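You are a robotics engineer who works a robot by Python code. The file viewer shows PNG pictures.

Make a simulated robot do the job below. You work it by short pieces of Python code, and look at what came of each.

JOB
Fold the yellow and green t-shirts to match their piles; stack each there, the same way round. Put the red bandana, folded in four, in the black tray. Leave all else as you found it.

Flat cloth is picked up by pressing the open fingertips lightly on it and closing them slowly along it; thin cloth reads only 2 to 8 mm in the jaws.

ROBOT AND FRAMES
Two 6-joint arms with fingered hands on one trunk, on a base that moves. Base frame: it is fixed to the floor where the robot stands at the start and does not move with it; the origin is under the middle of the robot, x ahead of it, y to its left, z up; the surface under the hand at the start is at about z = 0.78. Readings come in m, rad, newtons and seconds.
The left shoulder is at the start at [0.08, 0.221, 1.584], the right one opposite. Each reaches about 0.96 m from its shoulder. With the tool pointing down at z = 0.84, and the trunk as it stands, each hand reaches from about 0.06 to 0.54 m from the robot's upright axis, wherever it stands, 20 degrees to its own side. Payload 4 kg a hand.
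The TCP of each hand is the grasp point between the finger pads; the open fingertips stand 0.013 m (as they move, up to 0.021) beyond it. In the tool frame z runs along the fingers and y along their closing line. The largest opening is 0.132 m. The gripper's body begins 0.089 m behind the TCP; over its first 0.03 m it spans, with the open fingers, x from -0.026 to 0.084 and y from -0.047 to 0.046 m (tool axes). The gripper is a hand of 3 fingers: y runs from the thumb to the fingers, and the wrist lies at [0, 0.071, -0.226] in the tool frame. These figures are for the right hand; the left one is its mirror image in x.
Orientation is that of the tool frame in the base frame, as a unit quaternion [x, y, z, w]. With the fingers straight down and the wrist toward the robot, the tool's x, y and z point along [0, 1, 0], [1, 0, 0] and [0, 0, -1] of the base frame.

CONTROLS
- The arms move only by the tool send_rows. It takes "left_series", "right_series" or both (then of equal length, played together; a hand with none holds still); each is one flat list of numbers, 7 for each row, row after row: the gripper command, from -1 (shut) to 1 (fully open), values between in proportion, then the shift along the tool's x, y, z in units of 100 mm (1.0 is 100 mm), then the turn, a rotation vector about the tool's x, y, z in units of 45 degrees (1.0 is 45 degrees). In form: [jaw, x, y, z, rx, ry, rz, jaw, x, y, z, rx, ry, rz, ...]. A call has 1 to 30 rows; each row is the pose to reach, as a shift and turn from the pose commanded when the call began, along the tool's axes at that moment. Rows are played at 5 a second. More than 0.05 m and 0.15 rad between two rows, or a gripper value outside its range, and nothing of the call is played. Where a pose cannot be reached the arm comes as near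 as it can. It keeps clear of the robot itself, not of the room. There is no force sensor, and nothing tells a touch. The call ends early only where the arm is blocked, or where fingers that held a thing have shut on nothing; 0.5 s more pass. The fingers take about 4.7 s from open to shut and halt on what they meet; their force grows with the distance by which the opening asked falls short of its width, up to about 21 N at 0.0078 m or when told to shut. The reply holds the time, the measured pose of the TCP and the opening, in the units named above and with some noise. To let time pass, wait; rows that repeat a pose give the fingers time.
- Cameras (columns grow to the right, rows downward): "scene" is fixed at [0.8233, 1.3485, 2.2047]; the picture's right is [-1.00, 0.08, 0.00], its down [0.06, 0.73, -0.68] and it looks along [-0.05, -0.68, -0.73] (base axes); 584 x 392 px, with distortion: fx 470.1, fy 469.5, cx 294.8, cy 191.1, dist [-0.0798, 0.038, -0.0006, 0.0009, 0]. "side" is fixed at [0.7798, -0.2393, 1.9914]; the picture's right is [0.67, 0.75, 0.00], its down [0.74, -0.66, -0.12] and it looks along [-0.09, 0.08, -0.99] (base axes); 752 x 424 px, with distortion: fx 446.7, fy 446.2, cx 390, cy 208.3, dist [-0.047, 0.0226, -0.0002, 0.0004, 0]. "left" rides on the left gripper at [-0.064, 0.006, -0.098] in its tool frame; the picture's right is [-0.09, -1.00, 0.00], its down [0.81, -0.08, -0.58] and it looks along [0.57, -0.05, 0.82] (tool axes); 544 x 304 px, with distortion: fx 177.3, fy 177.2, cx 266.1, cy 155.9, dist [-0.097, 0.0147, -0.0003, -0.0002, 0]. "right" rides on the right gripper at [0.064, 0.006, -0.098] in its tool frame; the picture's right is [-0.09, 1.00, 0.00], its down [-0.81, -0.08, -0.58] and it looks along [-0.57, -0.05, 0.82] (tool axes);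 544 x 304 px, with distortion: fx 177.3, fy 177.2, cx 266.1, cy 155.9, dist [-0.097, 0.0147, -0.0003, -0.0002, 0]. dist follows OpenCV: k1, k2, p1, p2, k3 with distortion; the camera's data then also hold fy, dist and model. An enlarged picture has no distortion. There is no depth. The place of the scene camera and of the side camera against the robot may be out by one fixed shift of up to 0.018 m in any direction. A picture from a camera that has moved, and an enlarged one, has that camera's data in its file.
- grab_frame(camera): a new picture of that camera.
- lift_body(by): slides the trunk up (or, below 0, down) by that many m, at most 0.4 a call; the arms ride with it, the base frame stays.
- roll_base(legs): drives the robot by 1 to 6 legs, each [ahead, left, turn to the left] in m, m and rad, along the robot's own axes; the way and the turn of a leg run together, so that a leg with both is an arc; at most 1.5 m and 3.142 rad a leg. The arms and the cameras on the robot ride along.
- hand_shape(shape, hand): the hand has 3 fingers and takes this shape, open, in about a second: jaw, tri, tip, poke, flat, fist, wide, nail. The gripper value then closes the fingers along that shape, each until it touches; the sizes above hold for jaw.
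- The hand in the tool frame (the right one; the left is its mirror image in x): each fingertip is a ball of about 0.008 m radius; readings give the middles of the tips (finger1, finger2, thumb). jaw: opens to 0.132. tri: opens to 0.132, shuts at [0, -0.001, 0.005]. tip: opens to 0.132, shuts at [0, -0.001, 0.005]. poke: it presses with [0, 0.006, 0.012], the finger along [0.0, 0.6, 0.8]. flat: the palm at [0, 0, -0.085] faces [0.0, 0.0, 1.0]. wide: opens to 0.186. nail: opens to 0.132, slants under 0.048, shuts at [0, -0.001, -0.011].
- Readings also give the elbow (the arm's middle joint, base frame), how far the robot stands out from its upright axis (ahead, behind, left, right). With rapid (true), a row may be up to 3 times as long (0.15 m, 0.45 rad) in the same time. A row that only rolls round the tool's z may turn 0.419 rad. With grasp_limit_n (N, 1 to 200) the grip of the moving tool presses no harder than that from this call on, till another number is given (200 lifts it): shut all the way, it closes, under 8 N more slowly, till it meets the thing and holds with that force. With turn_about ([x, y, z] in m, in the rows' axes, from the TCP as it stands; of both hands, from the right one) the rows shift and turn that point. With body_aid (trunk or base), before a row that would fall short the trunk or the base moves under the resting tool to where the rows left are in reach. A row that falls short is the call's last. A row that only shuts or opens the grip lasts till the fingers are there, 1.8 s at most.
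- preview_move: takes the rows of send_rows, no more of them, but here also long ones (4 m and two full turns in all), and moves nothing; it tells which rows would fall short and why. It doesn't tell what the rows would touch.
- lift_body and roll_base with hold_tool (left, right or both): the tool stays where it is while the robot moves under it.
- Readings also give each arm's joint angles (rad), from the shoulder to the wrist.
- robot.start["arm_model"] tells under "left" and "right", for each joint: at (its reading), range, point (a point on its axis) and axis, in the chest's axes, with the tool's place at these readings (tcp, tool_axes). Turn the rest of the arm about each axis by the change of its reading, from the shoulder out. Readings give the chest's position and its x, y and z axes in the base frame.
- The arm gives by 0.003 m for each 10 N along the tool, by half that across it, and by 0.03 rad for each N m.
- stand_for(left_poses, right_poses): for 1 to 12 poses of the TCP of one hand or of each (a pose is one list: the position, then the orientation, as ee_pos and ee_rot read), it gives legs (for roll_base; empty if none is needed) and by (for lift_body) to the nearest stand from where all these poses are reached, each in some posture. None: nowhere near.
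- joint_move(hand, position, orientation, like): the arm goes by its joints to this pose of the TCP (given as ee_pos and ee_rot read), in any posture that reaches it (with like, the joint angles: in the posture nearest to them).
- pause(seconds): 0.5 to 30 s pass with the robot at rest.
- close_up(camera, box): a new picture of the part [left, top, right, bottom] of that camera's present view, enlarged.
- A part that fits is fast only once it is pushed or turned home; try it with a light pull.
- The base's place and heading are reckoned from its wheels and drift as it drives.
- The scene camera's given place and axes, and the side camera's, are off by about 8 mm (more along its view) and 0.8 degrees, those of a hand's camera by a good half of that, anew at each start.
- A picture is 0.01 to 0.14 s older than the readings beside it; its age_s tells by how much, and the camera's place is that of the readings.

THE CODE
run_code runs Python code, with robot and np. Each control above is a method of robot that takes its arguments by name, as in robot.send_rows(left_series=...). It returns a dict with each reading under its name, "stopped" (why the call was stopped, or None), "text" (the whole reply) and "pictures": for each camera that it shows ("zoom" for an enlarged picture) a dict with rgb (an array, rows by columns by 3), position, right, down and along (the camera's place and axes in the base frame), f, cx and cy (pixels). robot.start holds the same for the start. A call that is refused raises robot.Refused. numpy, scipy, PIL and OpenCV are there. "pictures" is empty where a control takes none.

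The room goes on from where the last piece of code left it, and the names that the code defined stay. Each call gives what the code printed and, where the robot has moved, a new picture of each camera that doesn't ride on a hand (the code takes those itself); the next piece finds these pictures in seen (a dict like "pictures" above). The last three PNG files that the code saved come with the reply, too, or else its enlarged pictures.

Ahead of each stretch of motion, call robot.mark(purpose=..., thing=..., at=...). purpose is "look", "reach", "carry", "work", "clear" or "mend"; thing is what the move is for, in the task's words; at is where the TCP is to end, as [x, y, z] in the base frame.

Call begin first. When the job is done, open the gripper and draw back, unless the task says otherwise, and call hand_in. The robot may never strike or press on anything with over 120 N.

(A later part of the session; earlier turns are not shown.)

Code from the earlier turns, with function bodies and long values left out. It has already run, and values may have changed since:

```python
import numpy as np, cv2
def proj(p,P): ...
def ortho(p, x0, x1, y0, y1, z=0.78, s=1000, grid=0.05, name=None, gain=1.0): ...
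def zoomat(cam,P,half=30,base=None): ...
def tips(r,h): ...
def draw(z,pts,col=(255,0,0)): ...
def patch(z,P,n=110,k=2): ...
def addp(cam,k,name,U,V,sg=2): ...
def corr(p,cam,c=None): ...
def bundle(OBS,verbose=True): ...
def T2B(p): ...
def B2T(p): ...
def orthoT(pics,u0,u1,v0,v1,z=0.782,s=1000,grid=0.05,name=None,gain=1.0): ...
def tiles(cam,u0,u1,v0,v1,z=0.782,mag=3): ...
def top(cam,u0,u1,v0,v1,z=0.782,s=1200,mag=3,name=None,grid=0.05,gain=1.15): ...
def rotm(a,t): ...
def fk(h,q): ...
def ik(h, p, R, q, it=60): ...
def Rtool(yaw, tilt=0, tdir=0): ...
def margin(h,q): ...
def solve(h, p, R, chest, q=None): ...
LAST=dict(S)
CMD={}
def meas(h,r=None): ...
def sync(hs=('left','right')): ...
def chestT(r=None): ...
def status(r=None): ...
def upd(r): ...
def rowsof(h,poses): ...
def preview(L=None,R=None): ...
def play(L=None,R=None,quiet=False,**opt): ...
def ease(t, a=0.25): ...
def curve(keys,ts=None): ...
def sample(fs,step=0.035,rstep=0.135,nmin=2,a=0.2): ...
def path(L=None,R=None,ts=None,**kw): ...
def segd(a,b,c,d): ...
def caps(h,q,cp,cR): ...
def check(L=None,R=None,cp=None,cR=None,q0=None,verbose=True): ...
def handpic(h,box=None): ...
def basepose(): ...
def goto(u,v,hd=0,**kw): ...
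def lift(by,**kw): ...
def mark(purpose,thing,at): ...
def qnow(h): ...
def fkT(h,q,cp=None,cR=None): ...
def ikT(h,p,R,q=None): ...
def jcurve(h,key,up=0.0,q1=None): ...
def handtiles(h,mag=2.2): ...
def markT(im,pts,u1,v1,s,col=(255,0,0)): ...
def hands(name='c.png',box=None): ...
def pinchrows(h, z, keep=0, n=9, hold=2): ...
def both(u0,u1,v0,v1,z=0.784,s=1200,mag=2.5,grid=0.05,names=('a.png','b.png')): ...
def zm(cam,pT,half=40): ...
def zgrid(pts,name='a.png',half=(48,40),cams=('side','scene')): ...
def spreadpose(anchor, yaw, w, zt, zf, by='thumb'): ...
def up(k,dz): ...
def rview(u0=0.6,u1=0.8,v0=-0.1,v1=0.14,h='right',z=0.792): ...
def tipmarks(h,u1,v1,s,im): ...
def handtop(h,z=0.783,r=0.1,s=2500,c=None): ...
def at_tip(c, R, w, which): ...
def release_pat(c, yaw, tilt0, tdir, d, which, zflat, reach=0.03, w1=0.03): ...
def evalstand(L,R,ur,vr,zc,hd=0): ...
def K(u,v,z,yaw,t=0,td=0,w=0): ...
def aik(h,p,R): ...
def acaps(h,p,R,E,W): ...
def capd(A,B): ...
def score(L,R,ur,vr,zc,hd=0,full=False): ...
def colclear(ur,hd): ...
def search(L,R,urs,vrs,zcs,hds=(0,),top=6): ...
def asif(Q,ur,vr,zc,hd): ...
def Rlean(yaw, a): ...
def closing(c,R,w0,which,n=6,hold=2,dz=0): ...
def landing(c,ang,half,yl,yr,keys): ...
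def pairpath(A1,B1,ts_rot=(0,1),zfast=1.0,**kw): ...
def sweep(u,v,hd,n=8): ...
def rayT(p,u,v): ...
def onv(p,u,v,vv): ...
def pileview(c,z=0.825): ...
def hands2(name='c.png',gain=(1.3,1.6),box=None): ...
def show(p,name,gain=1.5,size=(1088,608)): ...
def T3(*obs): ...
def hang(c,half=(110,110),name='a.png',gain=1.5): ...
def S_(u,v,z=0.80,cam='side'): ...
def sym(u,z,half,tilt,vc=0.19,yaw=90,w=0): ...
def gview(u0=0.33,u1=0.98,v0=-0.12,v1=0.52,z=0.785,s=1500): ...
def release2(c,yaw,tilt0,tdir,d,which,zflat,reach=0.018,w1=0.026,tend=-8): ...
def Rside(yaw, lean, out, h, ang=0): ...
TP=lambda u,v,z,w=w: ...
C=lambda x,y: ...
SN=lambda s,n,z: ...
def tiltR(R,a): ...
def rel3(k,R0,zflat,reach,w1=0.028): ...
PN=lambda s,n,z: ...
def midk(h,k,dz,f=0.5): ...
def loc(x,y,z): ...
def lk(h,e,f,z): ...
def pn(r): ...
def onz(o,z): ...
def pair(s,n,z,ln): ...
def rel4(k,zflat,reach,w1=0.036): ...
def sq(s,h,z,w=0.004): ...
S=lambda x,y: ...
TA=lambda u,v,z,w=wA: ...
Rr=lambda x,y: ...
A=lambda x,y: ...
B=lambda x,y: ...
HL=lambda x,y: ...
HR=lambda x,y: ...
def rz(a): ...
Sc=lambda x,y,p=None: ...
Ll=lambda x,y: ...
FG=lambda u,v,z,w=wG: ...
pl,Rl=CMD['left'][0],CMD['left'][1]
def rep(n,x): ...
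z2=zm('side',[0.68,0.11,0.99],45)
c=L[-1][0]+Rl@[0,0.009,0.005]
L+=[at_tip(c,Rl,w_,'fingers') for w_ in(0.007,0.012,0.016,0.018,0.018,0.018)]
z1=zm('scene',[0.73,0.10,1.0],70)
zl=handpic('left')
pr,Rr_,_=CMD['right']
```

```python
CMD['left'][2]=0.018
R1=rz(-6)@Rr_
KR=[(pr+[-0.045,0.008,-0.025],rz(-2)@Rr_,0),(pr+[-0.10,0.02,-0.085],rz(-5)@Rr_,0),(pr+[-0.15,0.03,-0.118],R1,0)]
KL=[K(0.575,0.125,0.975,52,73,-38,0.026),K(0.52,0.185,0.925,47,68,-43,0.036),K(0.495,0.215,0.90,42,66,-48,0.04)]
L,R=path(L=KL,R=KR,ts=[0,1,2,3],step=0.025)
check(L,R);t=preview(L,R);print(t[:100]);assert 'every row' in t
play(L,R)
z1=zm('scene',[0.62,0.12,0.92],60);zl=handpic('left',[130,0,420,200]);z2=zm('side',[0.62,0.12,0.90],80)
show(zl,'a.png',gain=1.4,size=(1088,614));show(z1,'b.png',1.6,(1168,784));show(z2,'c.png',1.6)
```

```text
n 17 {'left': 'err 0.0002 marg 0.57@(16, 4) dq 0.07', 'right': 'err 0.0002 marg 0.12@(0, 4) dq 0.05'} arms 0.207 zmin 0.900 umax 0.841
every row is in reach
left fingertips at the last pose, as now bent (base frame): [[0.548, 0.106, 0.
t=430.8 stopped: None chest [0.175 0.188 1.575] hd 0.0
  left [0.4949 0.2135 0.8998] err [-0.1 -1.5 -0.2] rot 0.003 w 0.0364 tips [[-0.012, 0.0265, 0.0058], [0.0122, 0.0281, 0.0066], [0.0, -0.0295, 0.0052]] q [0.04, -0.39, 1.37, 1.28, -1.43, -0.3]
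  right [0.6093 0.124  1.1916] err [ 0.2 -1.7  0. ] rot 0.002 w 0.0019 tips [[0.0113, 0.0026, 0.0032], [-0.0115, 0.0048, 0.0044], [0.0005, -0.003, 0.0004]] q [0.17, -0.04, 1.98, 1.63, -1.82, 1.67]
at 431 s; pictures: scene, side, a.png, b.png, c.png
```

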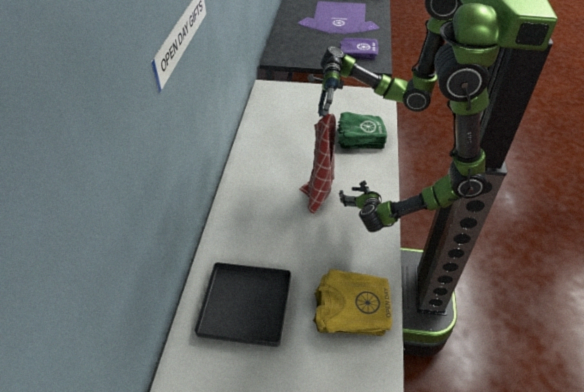

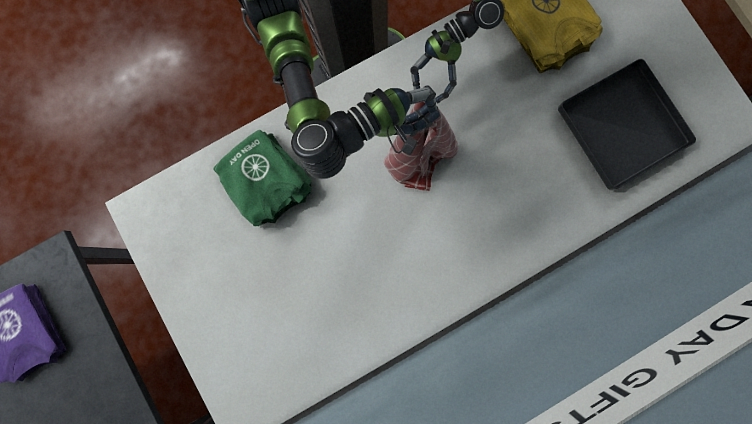

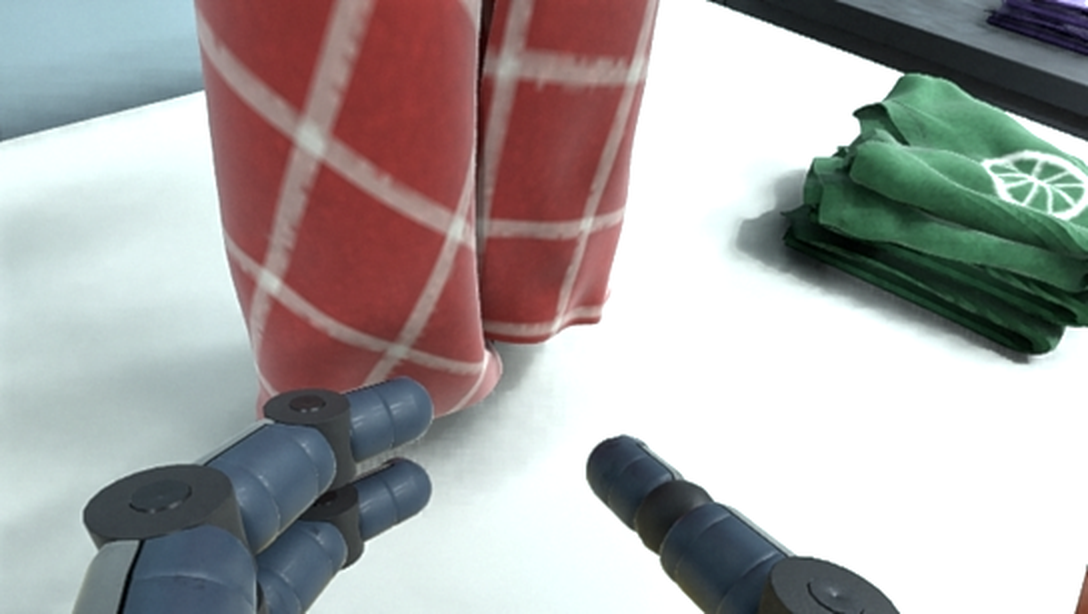

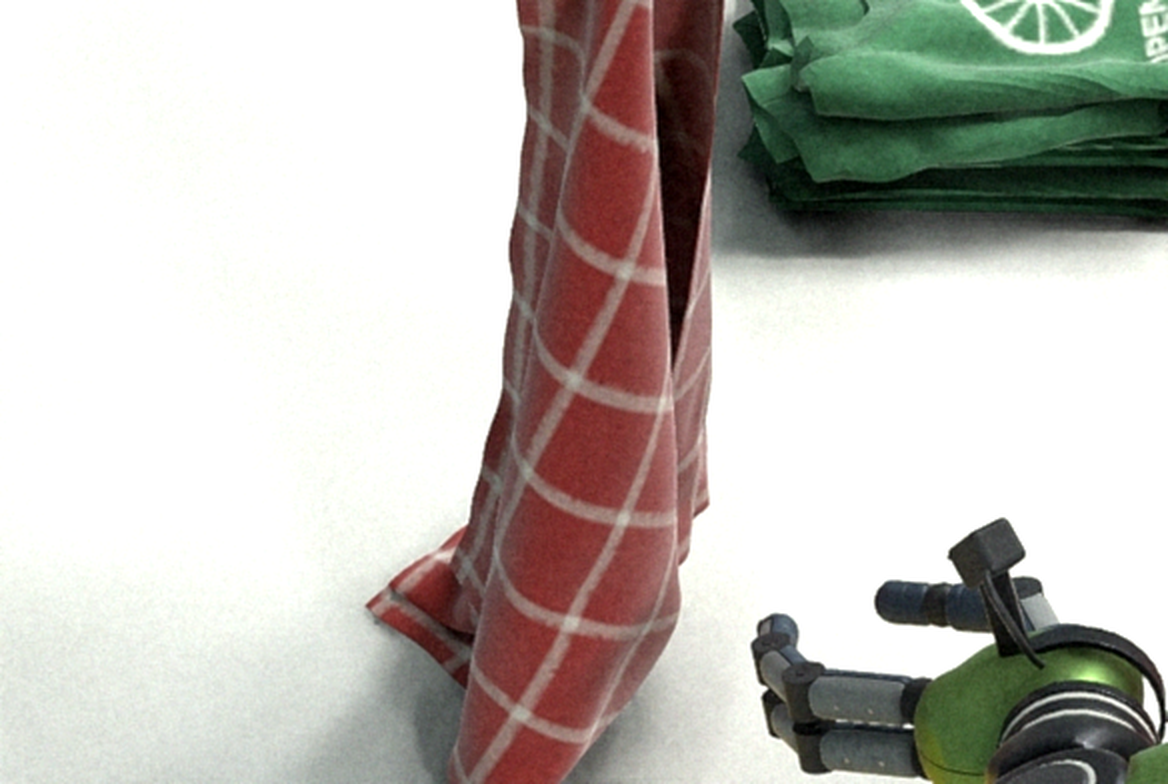

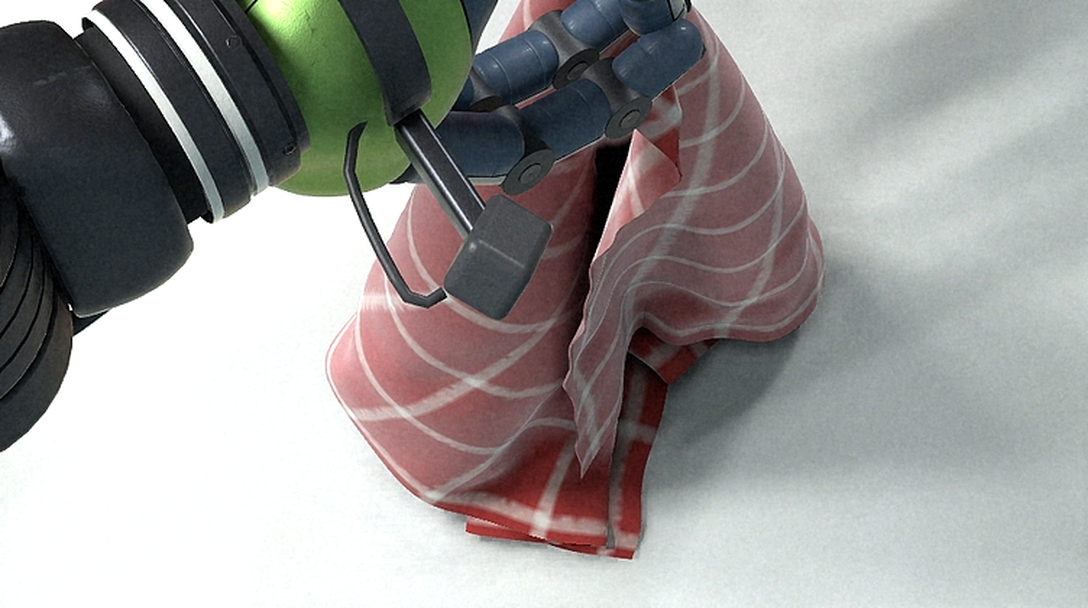

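```python
zl0=zl;z10=z1
z1=zm('scene',[0.59,0.13,1.0],55);show(z1,'a.png',2.0,(1168,784))
zl=handpic('left',[170,0,400,130]);show(zl,'b.png',gain=1.5,size=(1088,614))
zr=handpic('right',[200,60,500,260]);show(zr,'c.png',gain=1.5,size=(1088,614))
tp=np.array([B2T(x) for x in tips(LAST,'left')]);print(tp.round(4))
o,d=rayT(z10,896/2,603/2);e=tp[2]-(o+d*((tp[2]-o)@d/(d@d)));print('offset',e.round(4))
def sh(p): q=dict(p);q['position']=np.array(p['position'])+T2B(e)-T2B([0,0,0]);return q
z10c=sh(z10)
for nm,pts,vv in[('edge',[(722,0),(716,100),(706,200),(688,300),(675,370)],0.125),('cone',[(652,0),(658,100),(662,200),(668,300),(672,400),(678,520),(680,610)],0.15)]:
    print(nm,[onv(z10c,x/2,y/2,vv).round(3).tolist() for x,y in pts])
L0=lambda x,y:(zl0,x*zl0['rgb'].shape[1]/1088,y*zl0['rgb'].shape[0]/614)
for l,zz in[((505,65),0.94),((487,228),0.892),((490,330),0.843),((590,228),0.885),((555,330),0.838)]:
    o,d=rayT(*L0(*l));print(l,[(o+d*(z-o[2])/d[2]).round(3).tolist() for z in(zz-0.006,zz,zz+0.006)])
print('cone x',T3((z10c,622/2,518/2),L0(312,138)),T3((z10c,572/2,622/2),L0(268,285)),T3((z10c,668/2,625/2),L0(460,230)))
```

```text
[[0.5214 0.2236 0.9085]
 [0.5166 0.2315 0.8861]
 [0.4762 0.1902 0.8976]]
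offset [-0.0092 -0.0062  0.0065]
edge [[0.565, 0.125, 1.144], [0.565, 0.125, 1.096], [0.566, 0.125, 1.045], [0.57, 0.125, 0.992], [0.573, 0.125, 0.954]]
cone [[0.59, 0.15, 1.162], [0.586, 0.15, 1.114], [0.582, 0.15, 1.065], [0.577, 0.15, 1.014], [0.573, 0.15, 0.96], [0.567, 0.15, 0.893], [0.563, 0.15, 0.84]]
(505, 65) [[0.595, 0.114, 0.934], [0.582, 0.127, 0.94], [0.569, 0.141, 0.946]]
(487, 228) [[0.587, 0.127, 0.886], [0.58, 0.134, 0.892], [0.573, 0.142, 0.898]]
(490, 330) [[0.582, 0.128, 0.837], [0.578, 0.133, 0.843], [0.573, 0.138, 0.849]]
(590, 228) [[0.567, 0.082, 0.879], [0.562, 0.091, 0.885], [0.556, 0.1, 0.891]]
(555, 330) [[0.565, 0.098, 0.832], [0.561, 0.104, 0.838], [0.557, 0.11, 0.844]]
cone x (array([0.5881, 0.1932, 0.9346]), [0.0, 0.0]) (array([0.6045, 0.2127, 0.8911]), [0.001, 0.001]) (array([0.5646, 0.181 , 0.8955]), [0.0227, 0.0227])
at 431 s; pictures: a.png, b.png, c.png
```

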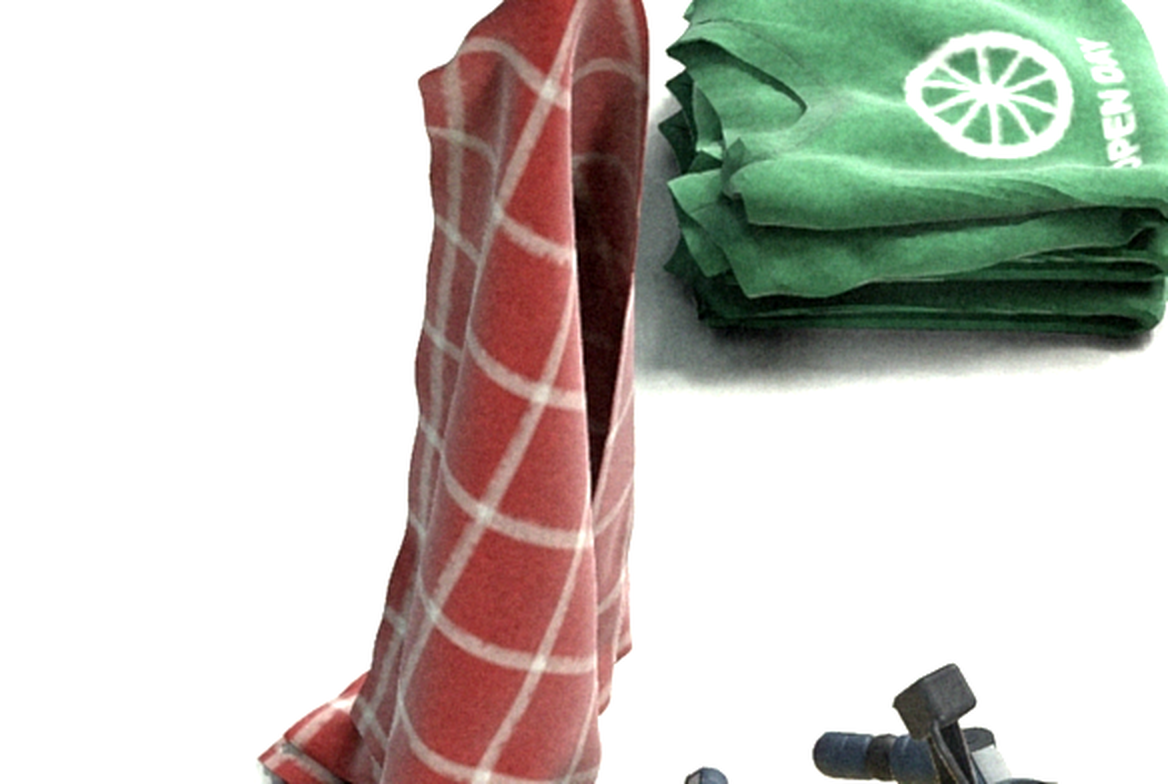

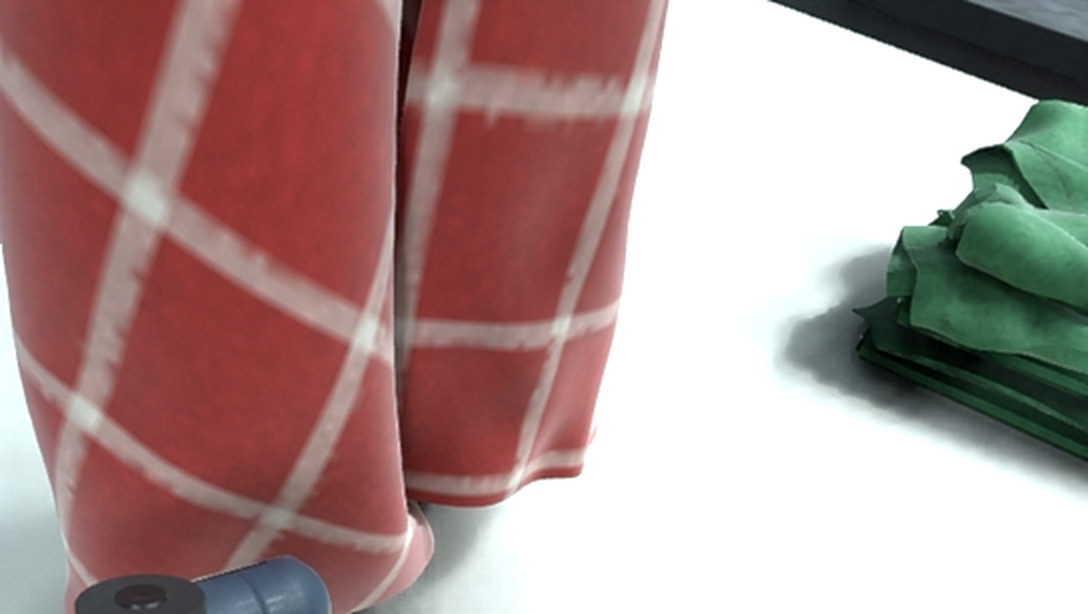

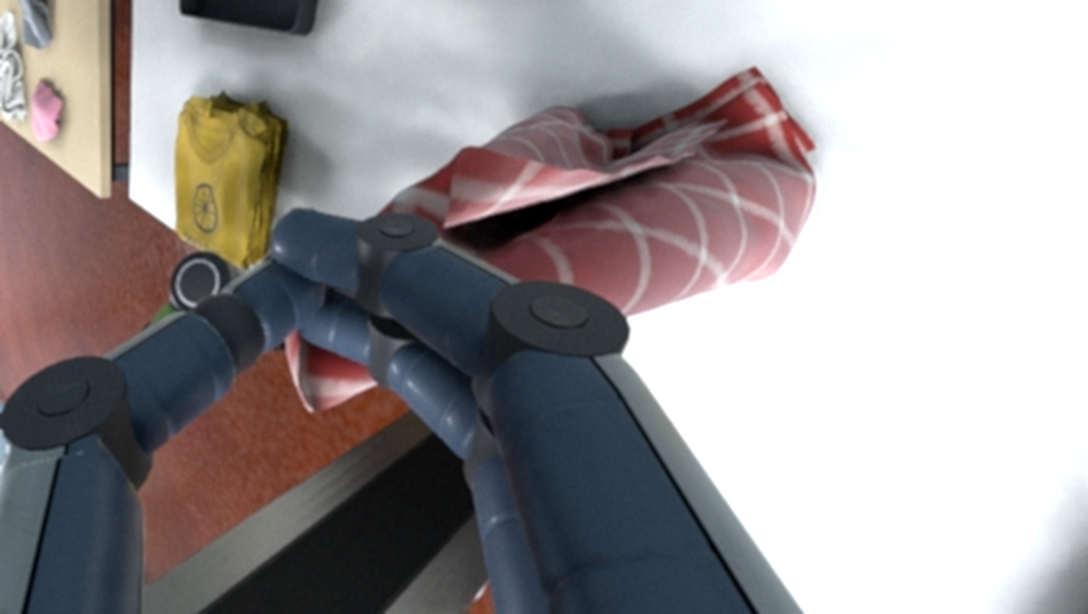

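```python
status()
```

```text
t=430.8 stopped: None chest [0.175 0.188 1.575] hd 0.0
  left [0.4949 0.2135 0.8998] err [-0.1 -1.5 -0.2] rot 0.003 w 0.0364 tips [[-0.012, 0.0265, 0.0058], [0.0122, 0.0281, 0.0066], [0.0, -0.0295, 0.0052]] q [0.04, -0.39, 1.37, 1.28, -1.43, -0.3]
  right [0.6093 0.124  1.1916] err [ 0.2 -1.7  0. ] rot 0.002 w 0.0019 tips [[0.0113, 0.0026, 0.0032], [-0.0115, 0.0048, 0.0044], [0.0005, -0.003, 0.0004]] q [0.17, -0.04, 1.98, 1.63, -1.82, 1.67]
at 431 s; pictures: none, as the robot has not moved
```

```python
zs=hang((0.61,0.13,1.0),half=(110,110),name='a.png',gain=1.6)
zd=zm('side',(0.61,0.13,1.0),110);show(zd,'b.png',1.6,(1128,636))
a,b=hands2(gain=(1.3,1.6))
print(tips(LAST,'left'))
```

```text
[[0.55651915 0.1103218  0.90847553]
 [0.55339719 0.11905965 0.88605359]
 [0.50533605 0.08703594 0.89759349]]
at 431 s; pictures: a.png, b.png, c.png
```

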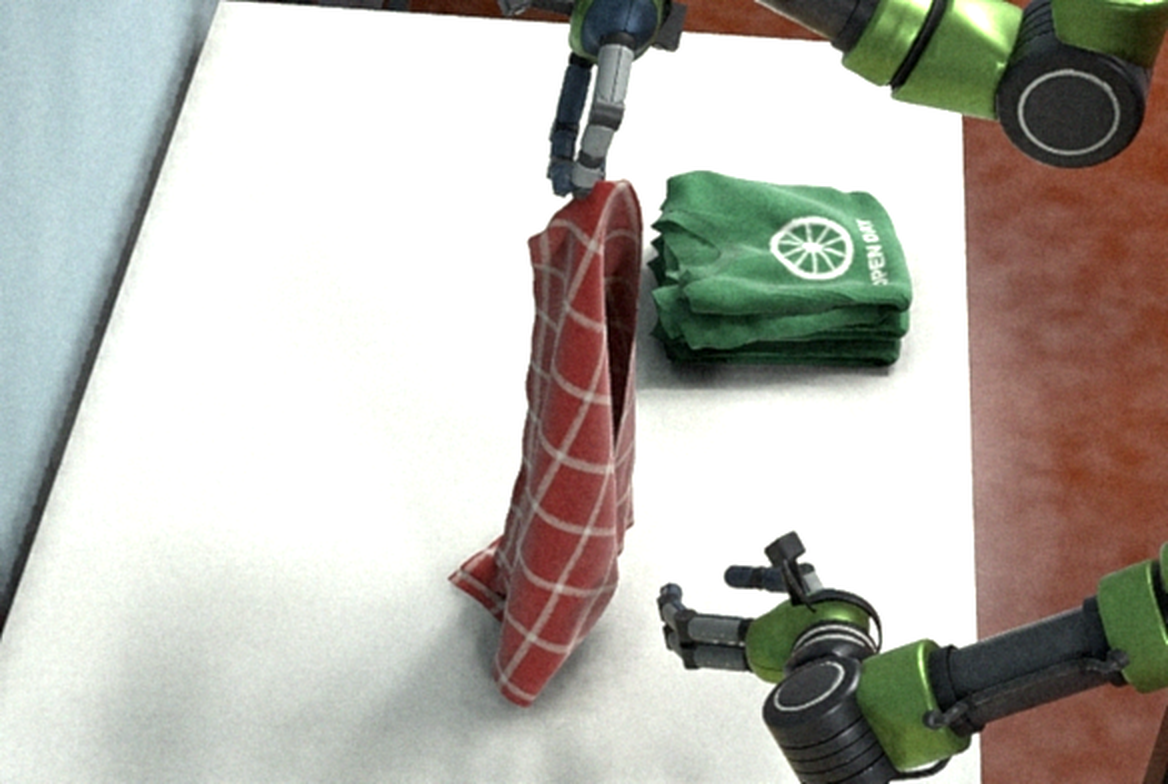

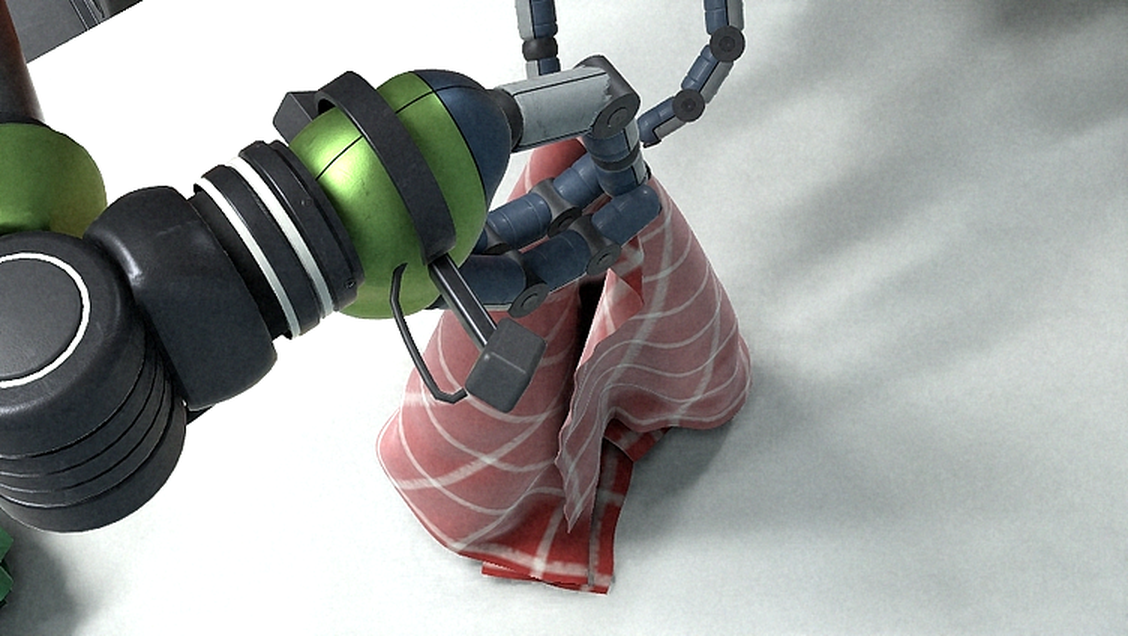

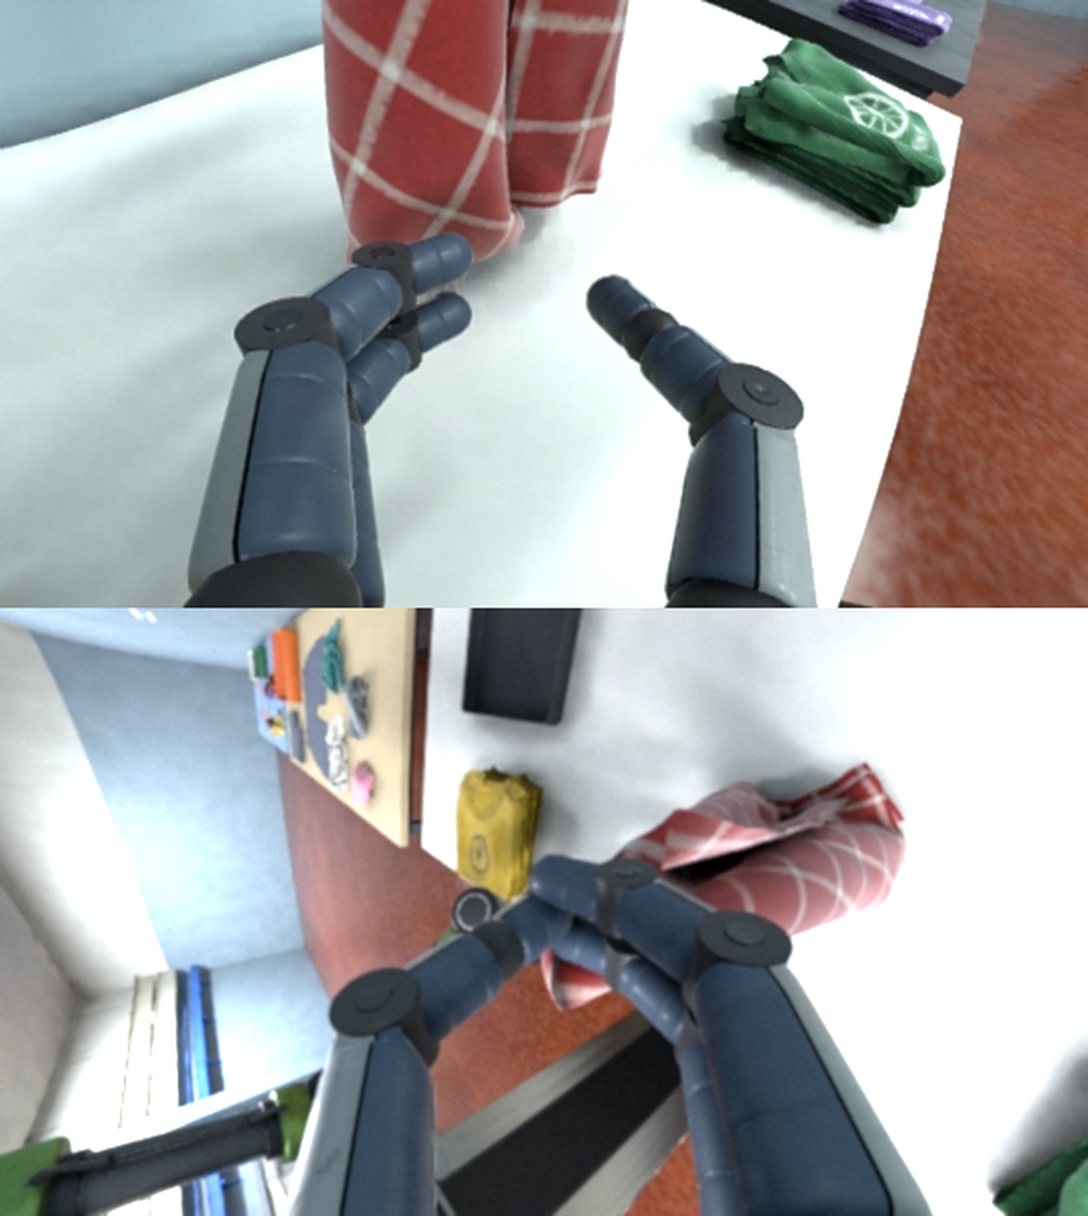

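```python
Rc=Rtool(-55+90,68,-55)
kpre=at_tip((0.567,0.19,1.06),Rc,0.036,'fingers')
kin=at_tip((0.573,0.095,1.055),Rc,0.036,'fingers')
kdn=at_tip((0.555,0.10,0.868),Rc,0.036,'fingers')
for k in (kpre,kin,kdn):
    cam=k[0]+k[1]@np.array([-0.064,0.006,-0.098]); wr=k[0]+k[1]@np.array([0,0.071,-0.226]); th=k[0]+k[1]@np.array([0,-0.0265,0.004])
    print(k[0].round(3),'cam',cam.round(3),'wrist',wr.round(3),'thumb',th.round(3))
pr,Rr,_=CMD['right']
for o in ([0,-0.04,-0.04],[0,-0.046,-0.09],[0,0.045,-0.04]): print('right part',(pr+Rr@np.array(o)).round(3))
L,_=path(L=[kpre,kin,kdn])
check(L,None)
print(preview(L[:30],None))
```

```text
[0.543 0.179 1.062] cam [0.51  0.237 1.158] wrist [0.481 0.391 1.147] thumb [0.523 0.161 1.06 ]
[0.549 0.084 1.057] cam [0.516 0.142 1.153] wrist [0.487 0.296 1.142] thumb [0.529 0.066 1.055]
[0.531 0.089 0.87 ] cam [0.498 0.147 0.966] wrist [0.469 0.301 0.955] thumb [0.511 0.071 0.868]
right part [0.594 0.121 1.246]
right part [0.587 0.087 1.282]
right part [0.616 0.066 1.185]
n 24 {'left': 'err 0.0001 marg 0.41@(8, 4) dq 0.13', 'right': 'err 0.0000 marg 9.00@None dq 0.00'} arms 0.052 zmin 0.866 umax 0.681
every row is in reach
left fingertips at the last pose, as now bent (base frame): [[0.566, -0.024, 0.879], [0.564, -0.015, 0.856], [0.513, -0.04, 0.868]]
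at 431 s; pictures: scene, side
```

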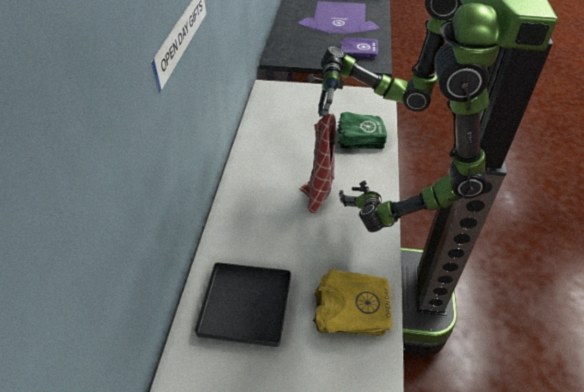

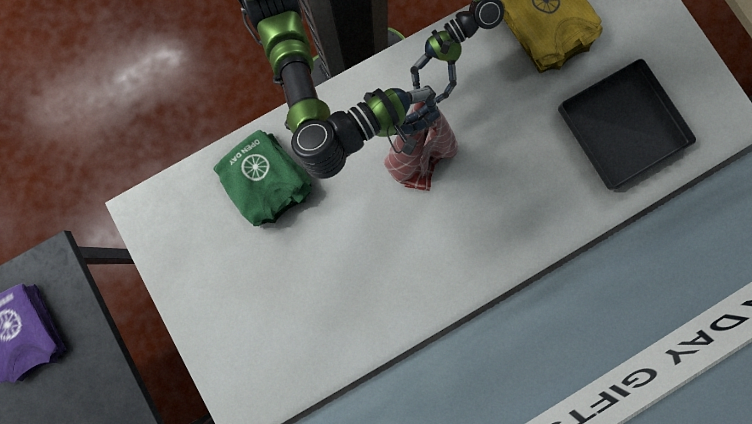

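```python
mark('reach','red bandana',kpre[0])
L,_=path(L=[kpre],step=0.03)
play(L,None)
zs=hang((0.59,0.15,1.05),half=(70,70),name='a.png',gain=1.7)
pl=handpic('left');show(pl,'b.png',1.4)
zd=zm('side',(0.59,0.14,1.05),80);show(zd,'c.png',1.6,(1128,636))
```

```text
t=432.9 stopped: None chest [0.175 0.188 1.575] hd 0.0
  left [0.543  0.1777 1.0618] err [-0.  -1.2 -0.1] rot 0.002 w 0.0345 tips [[-0.0111, 0.0253, 0.0059], [0.0124, 0.0259, 0.0059], [0.0004, -0.0281, 0.0052]] q [-0.08, -0.4, 1.88, 1.28, -1.58, 0.15]
  right [0.6097 0.1238 1.1918] err [ 0.5 -2.   0.2] rot 0.002 w 0.0019 tips [[0.0113, 0.0026, 0.0032], [-0.0115, 0.0048, 0.0044], [0.0005, -0.003, 0.0004]] q [0.17, -0.04, 1.98, 1.63, -1.82, 1.67]
at 433 s; pictures: scene, side, a.png, b.png, c.png
```

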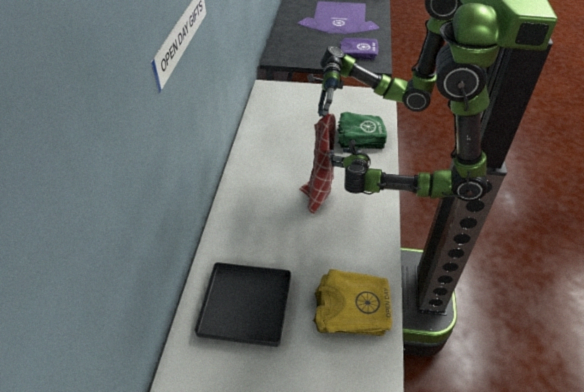

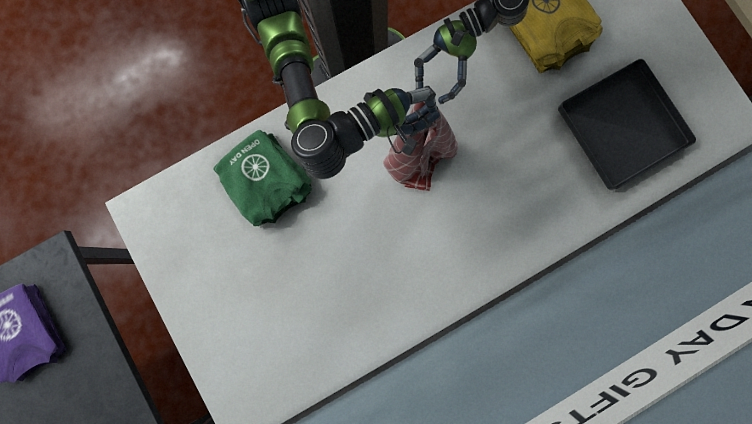

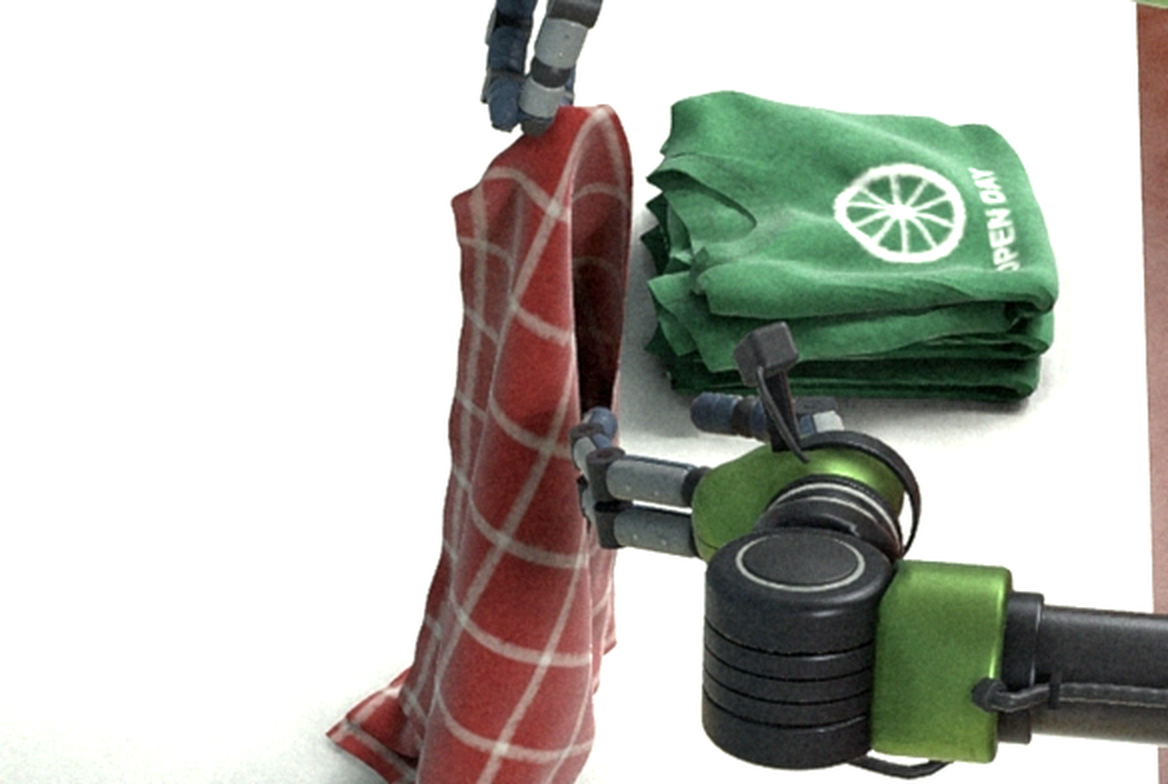

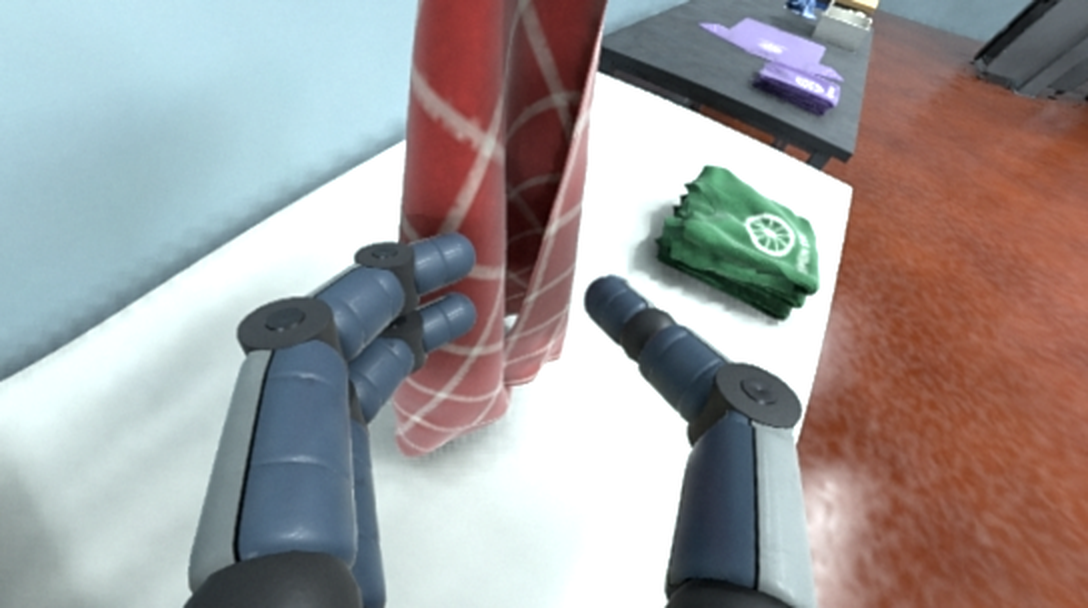

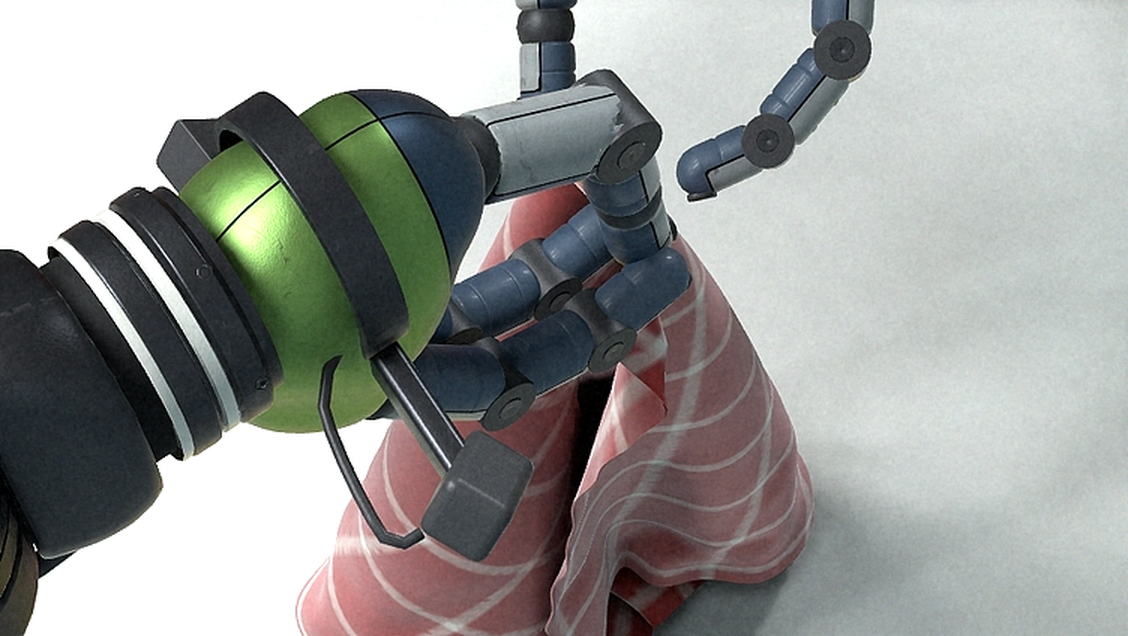

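```python
def sweep(p1,pts1,s1,p2,pts2,s2):
    out=[]
    pts2=np.array(pts2,float);tt=np.linspace(0,len(pts2)-1,200);P2=np.c_[np.interp(tt,range(len(pts2)),pts2[:,0]),np.interp(tt,range(len(pts2)),pts2[:,1])]
    for x,y in pts1:
        best=None
        for a,b in P2:
            X,e=T3((p1,x*s1,y*s1),(p2,a*s2,b*s2))
            if best is None or max(e)<best[1]: best=(X,max(e),(int(a),int(b)))
        print((x,y),best)
s2=zs['rgb'].shape[1]/1168
print('edge');sweep(pl,[(604,10),(590,90),(572,160),(548,240),(527,300),(508,345)],0.5,zs,[(622,120),(632,170),(631,230),(627,300),(618,380),(608,450),(598,520)],s2)
print('cone');sweep(pl,[(508,10),(504,90),(504,160),(505,240),(505,300)],0.5,zs,[(572,150),(571,230),(575,330),(580,420),(584,520),(590,620),(594,700)],s2)
print(B2T(pl['position']))
```

```text
edge
(604, 10) (array([0.576 , 0.0953, 1.1221]), 0.0, (631, 193))
(590, 90) (array([0.5751, 0.095 , 1.094 ]), 0.0002, (630, 241))
(572, 160) (array([0.5744, 0.1001, 1.0636]), 0.0001, (626, 301))
(548, 240) (array([0.5759, 0.1072, 1.0152]), 0.0002, (616, 391))
(527, 300) (array([0.5789, 0.1162, 0.9623]), 0.0001, (602, 488))
(508, 345) (array([0.5729, 0.1491, 0.9669]), 0.0072, (598, 520))
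cone
(508, 10) (array([0.6011, 0.1178, 1.1196]), 0.0001, (571, 224))
(504, 90) (array([0.5989, 0.1212, 1.0938]), 0.0002, (572, 274))
(504, 160) (array([0.5963, 0.1233, 1.0643]), 0.0, (574, 328))
(505, 240) (array([0.5918, 0.1262, 1.0185]), 0.0001, (579, 410))
(505, 300) (array([0.5873, 0.1298, 0.9698]), 0.0002, (582, 493))
[0.50749415 0.23420024 1.15893822]
at 433 s; pictures: none, as the robot has not moved
```

```python
tp=tips(LAST,'left')
for X in tp: print(B2T(X).round(4), np.array(proj(zs,X))/s2, np.array(proj(zd,X))*1128/zd['rgb'].shape[1], np.array(proj(pl,X))*2)
tp=tips(LAST,'right')
for X in tp: print(B2T(X).round(4), np.array(proj(zs,X))/s2, np.array(proj(zd,X))*1128/zd['rgb'].shape[1])
for (x,y) in [(590,90),(572,160),(548,240),(504,90),(504,160),(505,240)]:
    o,d=rayT(pl,x/2,y/2)
    print((x,y),[ (o+d*(v-o[1])/d[1]).round(3).tolist() for v in (0.09,0.11,0.13,0.15)])
```

```text
[0.5693 0.1843 1.0699] [625.26109791 413.69825373] [657.22691089 172.20292343] [449.04488374 259.03071329]
[0.5647 0.1919 1.0481] [631.40437898 462.68793355] [662.87601158 172.96126017] [449.94246719 316.96105022]
[0.5227 0.1577 1.0595] [732.45382593 400.84722342] [505.73109284 100.01036091] [603.3978892  301.90254927]
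[0.6216 0.1255 1.1909] [530.14509572 101.83045297] [616.36345399 282.53579562]
[0.6004 0.123  1.1825] [578.83294242 117.92330792] [566.18384452 230.89175096]
[0.6094 0.126  1.1938] [558.41248835  99.19448125] [596.39541952 239.94282204]
(590, 90) [[0.578, 0.09, 1.092], [0.568, 0.11, 1.101], [0.558, 0.13, 1.11], [0.548, 0.15, 1.12]]
(572, 160) [[0.58, 0.09, 1.056], [0.57, 0.11, 1.071], [0.56, 0.13, 1.085], [0.55, 0.15, 1.099]]
(548, 240) [[0.585, 0.09, 0.995], [0.574, 0.11, 1.018], [0.564, 0.13, 1.041], [0.553, 0.15, 1.063]]
(504, 90) [[0.624, 0.09, 1.076], [0.608, 0.11, 1.087], [0.592, 0.13, 1.099], [0.576, 0.15, 1.11]]
(504, 160) [[0.623, 0.09, 1.036], [0.607, 0.11, 1.053], [0.591, 0.13, 1.07], [0.575, 0.15, 1.087]]
(505, 240) [[0.62, 0.09, 0.972], [0.604, 0.11, 0.998], [0.589, 0.13, 1.024], [0.573, 0.15, 1.05]]
at 433 s; pictures: none, as the robot has not moved
```

```python
k1=at_tip((0.576,0.14,1.068),Rc,0.036,'fingers')
k2=at_tip((0.576,0.095,1.058),Rc,0.036,'fingers')
k3=at_tip((0.573,0.088,1.03),Rc,0.036,'fingers')
mark('reach','red bandana',k3[0])
L,_=path(L=[k1,k2,k3],step=0.016)
play(L,None)
zs=hang((0.59,0.13,1.02),half=(80,80),name='a.png',gain=1.7)
pl=handpic('left');show(pl,'b.png',1.4)
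zd=zm('side',(0.59,0.12,1.03),80);show(zd,'c.png',1.6,(1128,636))
```

```text
t=435.7 stopped: None chest [0.175 0.188 1.575] hd 0.0
  left [0.5492 0.0751 1.032 ] err [ 0.1 -1.8  0.1] rot 0.002 w 0.0345 tips [[-0.0111, 0.0253, 0.0059], [0.0124, 0.0259, 0.0059], [0.0004, -0.0281, 0.0052]] q [-0.48, -0.29, 1.71, 1.32, -1.18, 0.2]
  right [0.6095 0.1237 1.1919] err [ 0.3 -2.   0.3] rot 0.002 w 0.0019 tips [[0.0113, 0.0026, 0.0032], [-0.0115, 0.0048, 0.0044], [0.0005, -0.003, 0.0004]] q [0.17, -0.04, 1.98, 1.63, -1.82, 1.67]
at 437 s; pictures: scene, side, a.png, b.png, c.png
```

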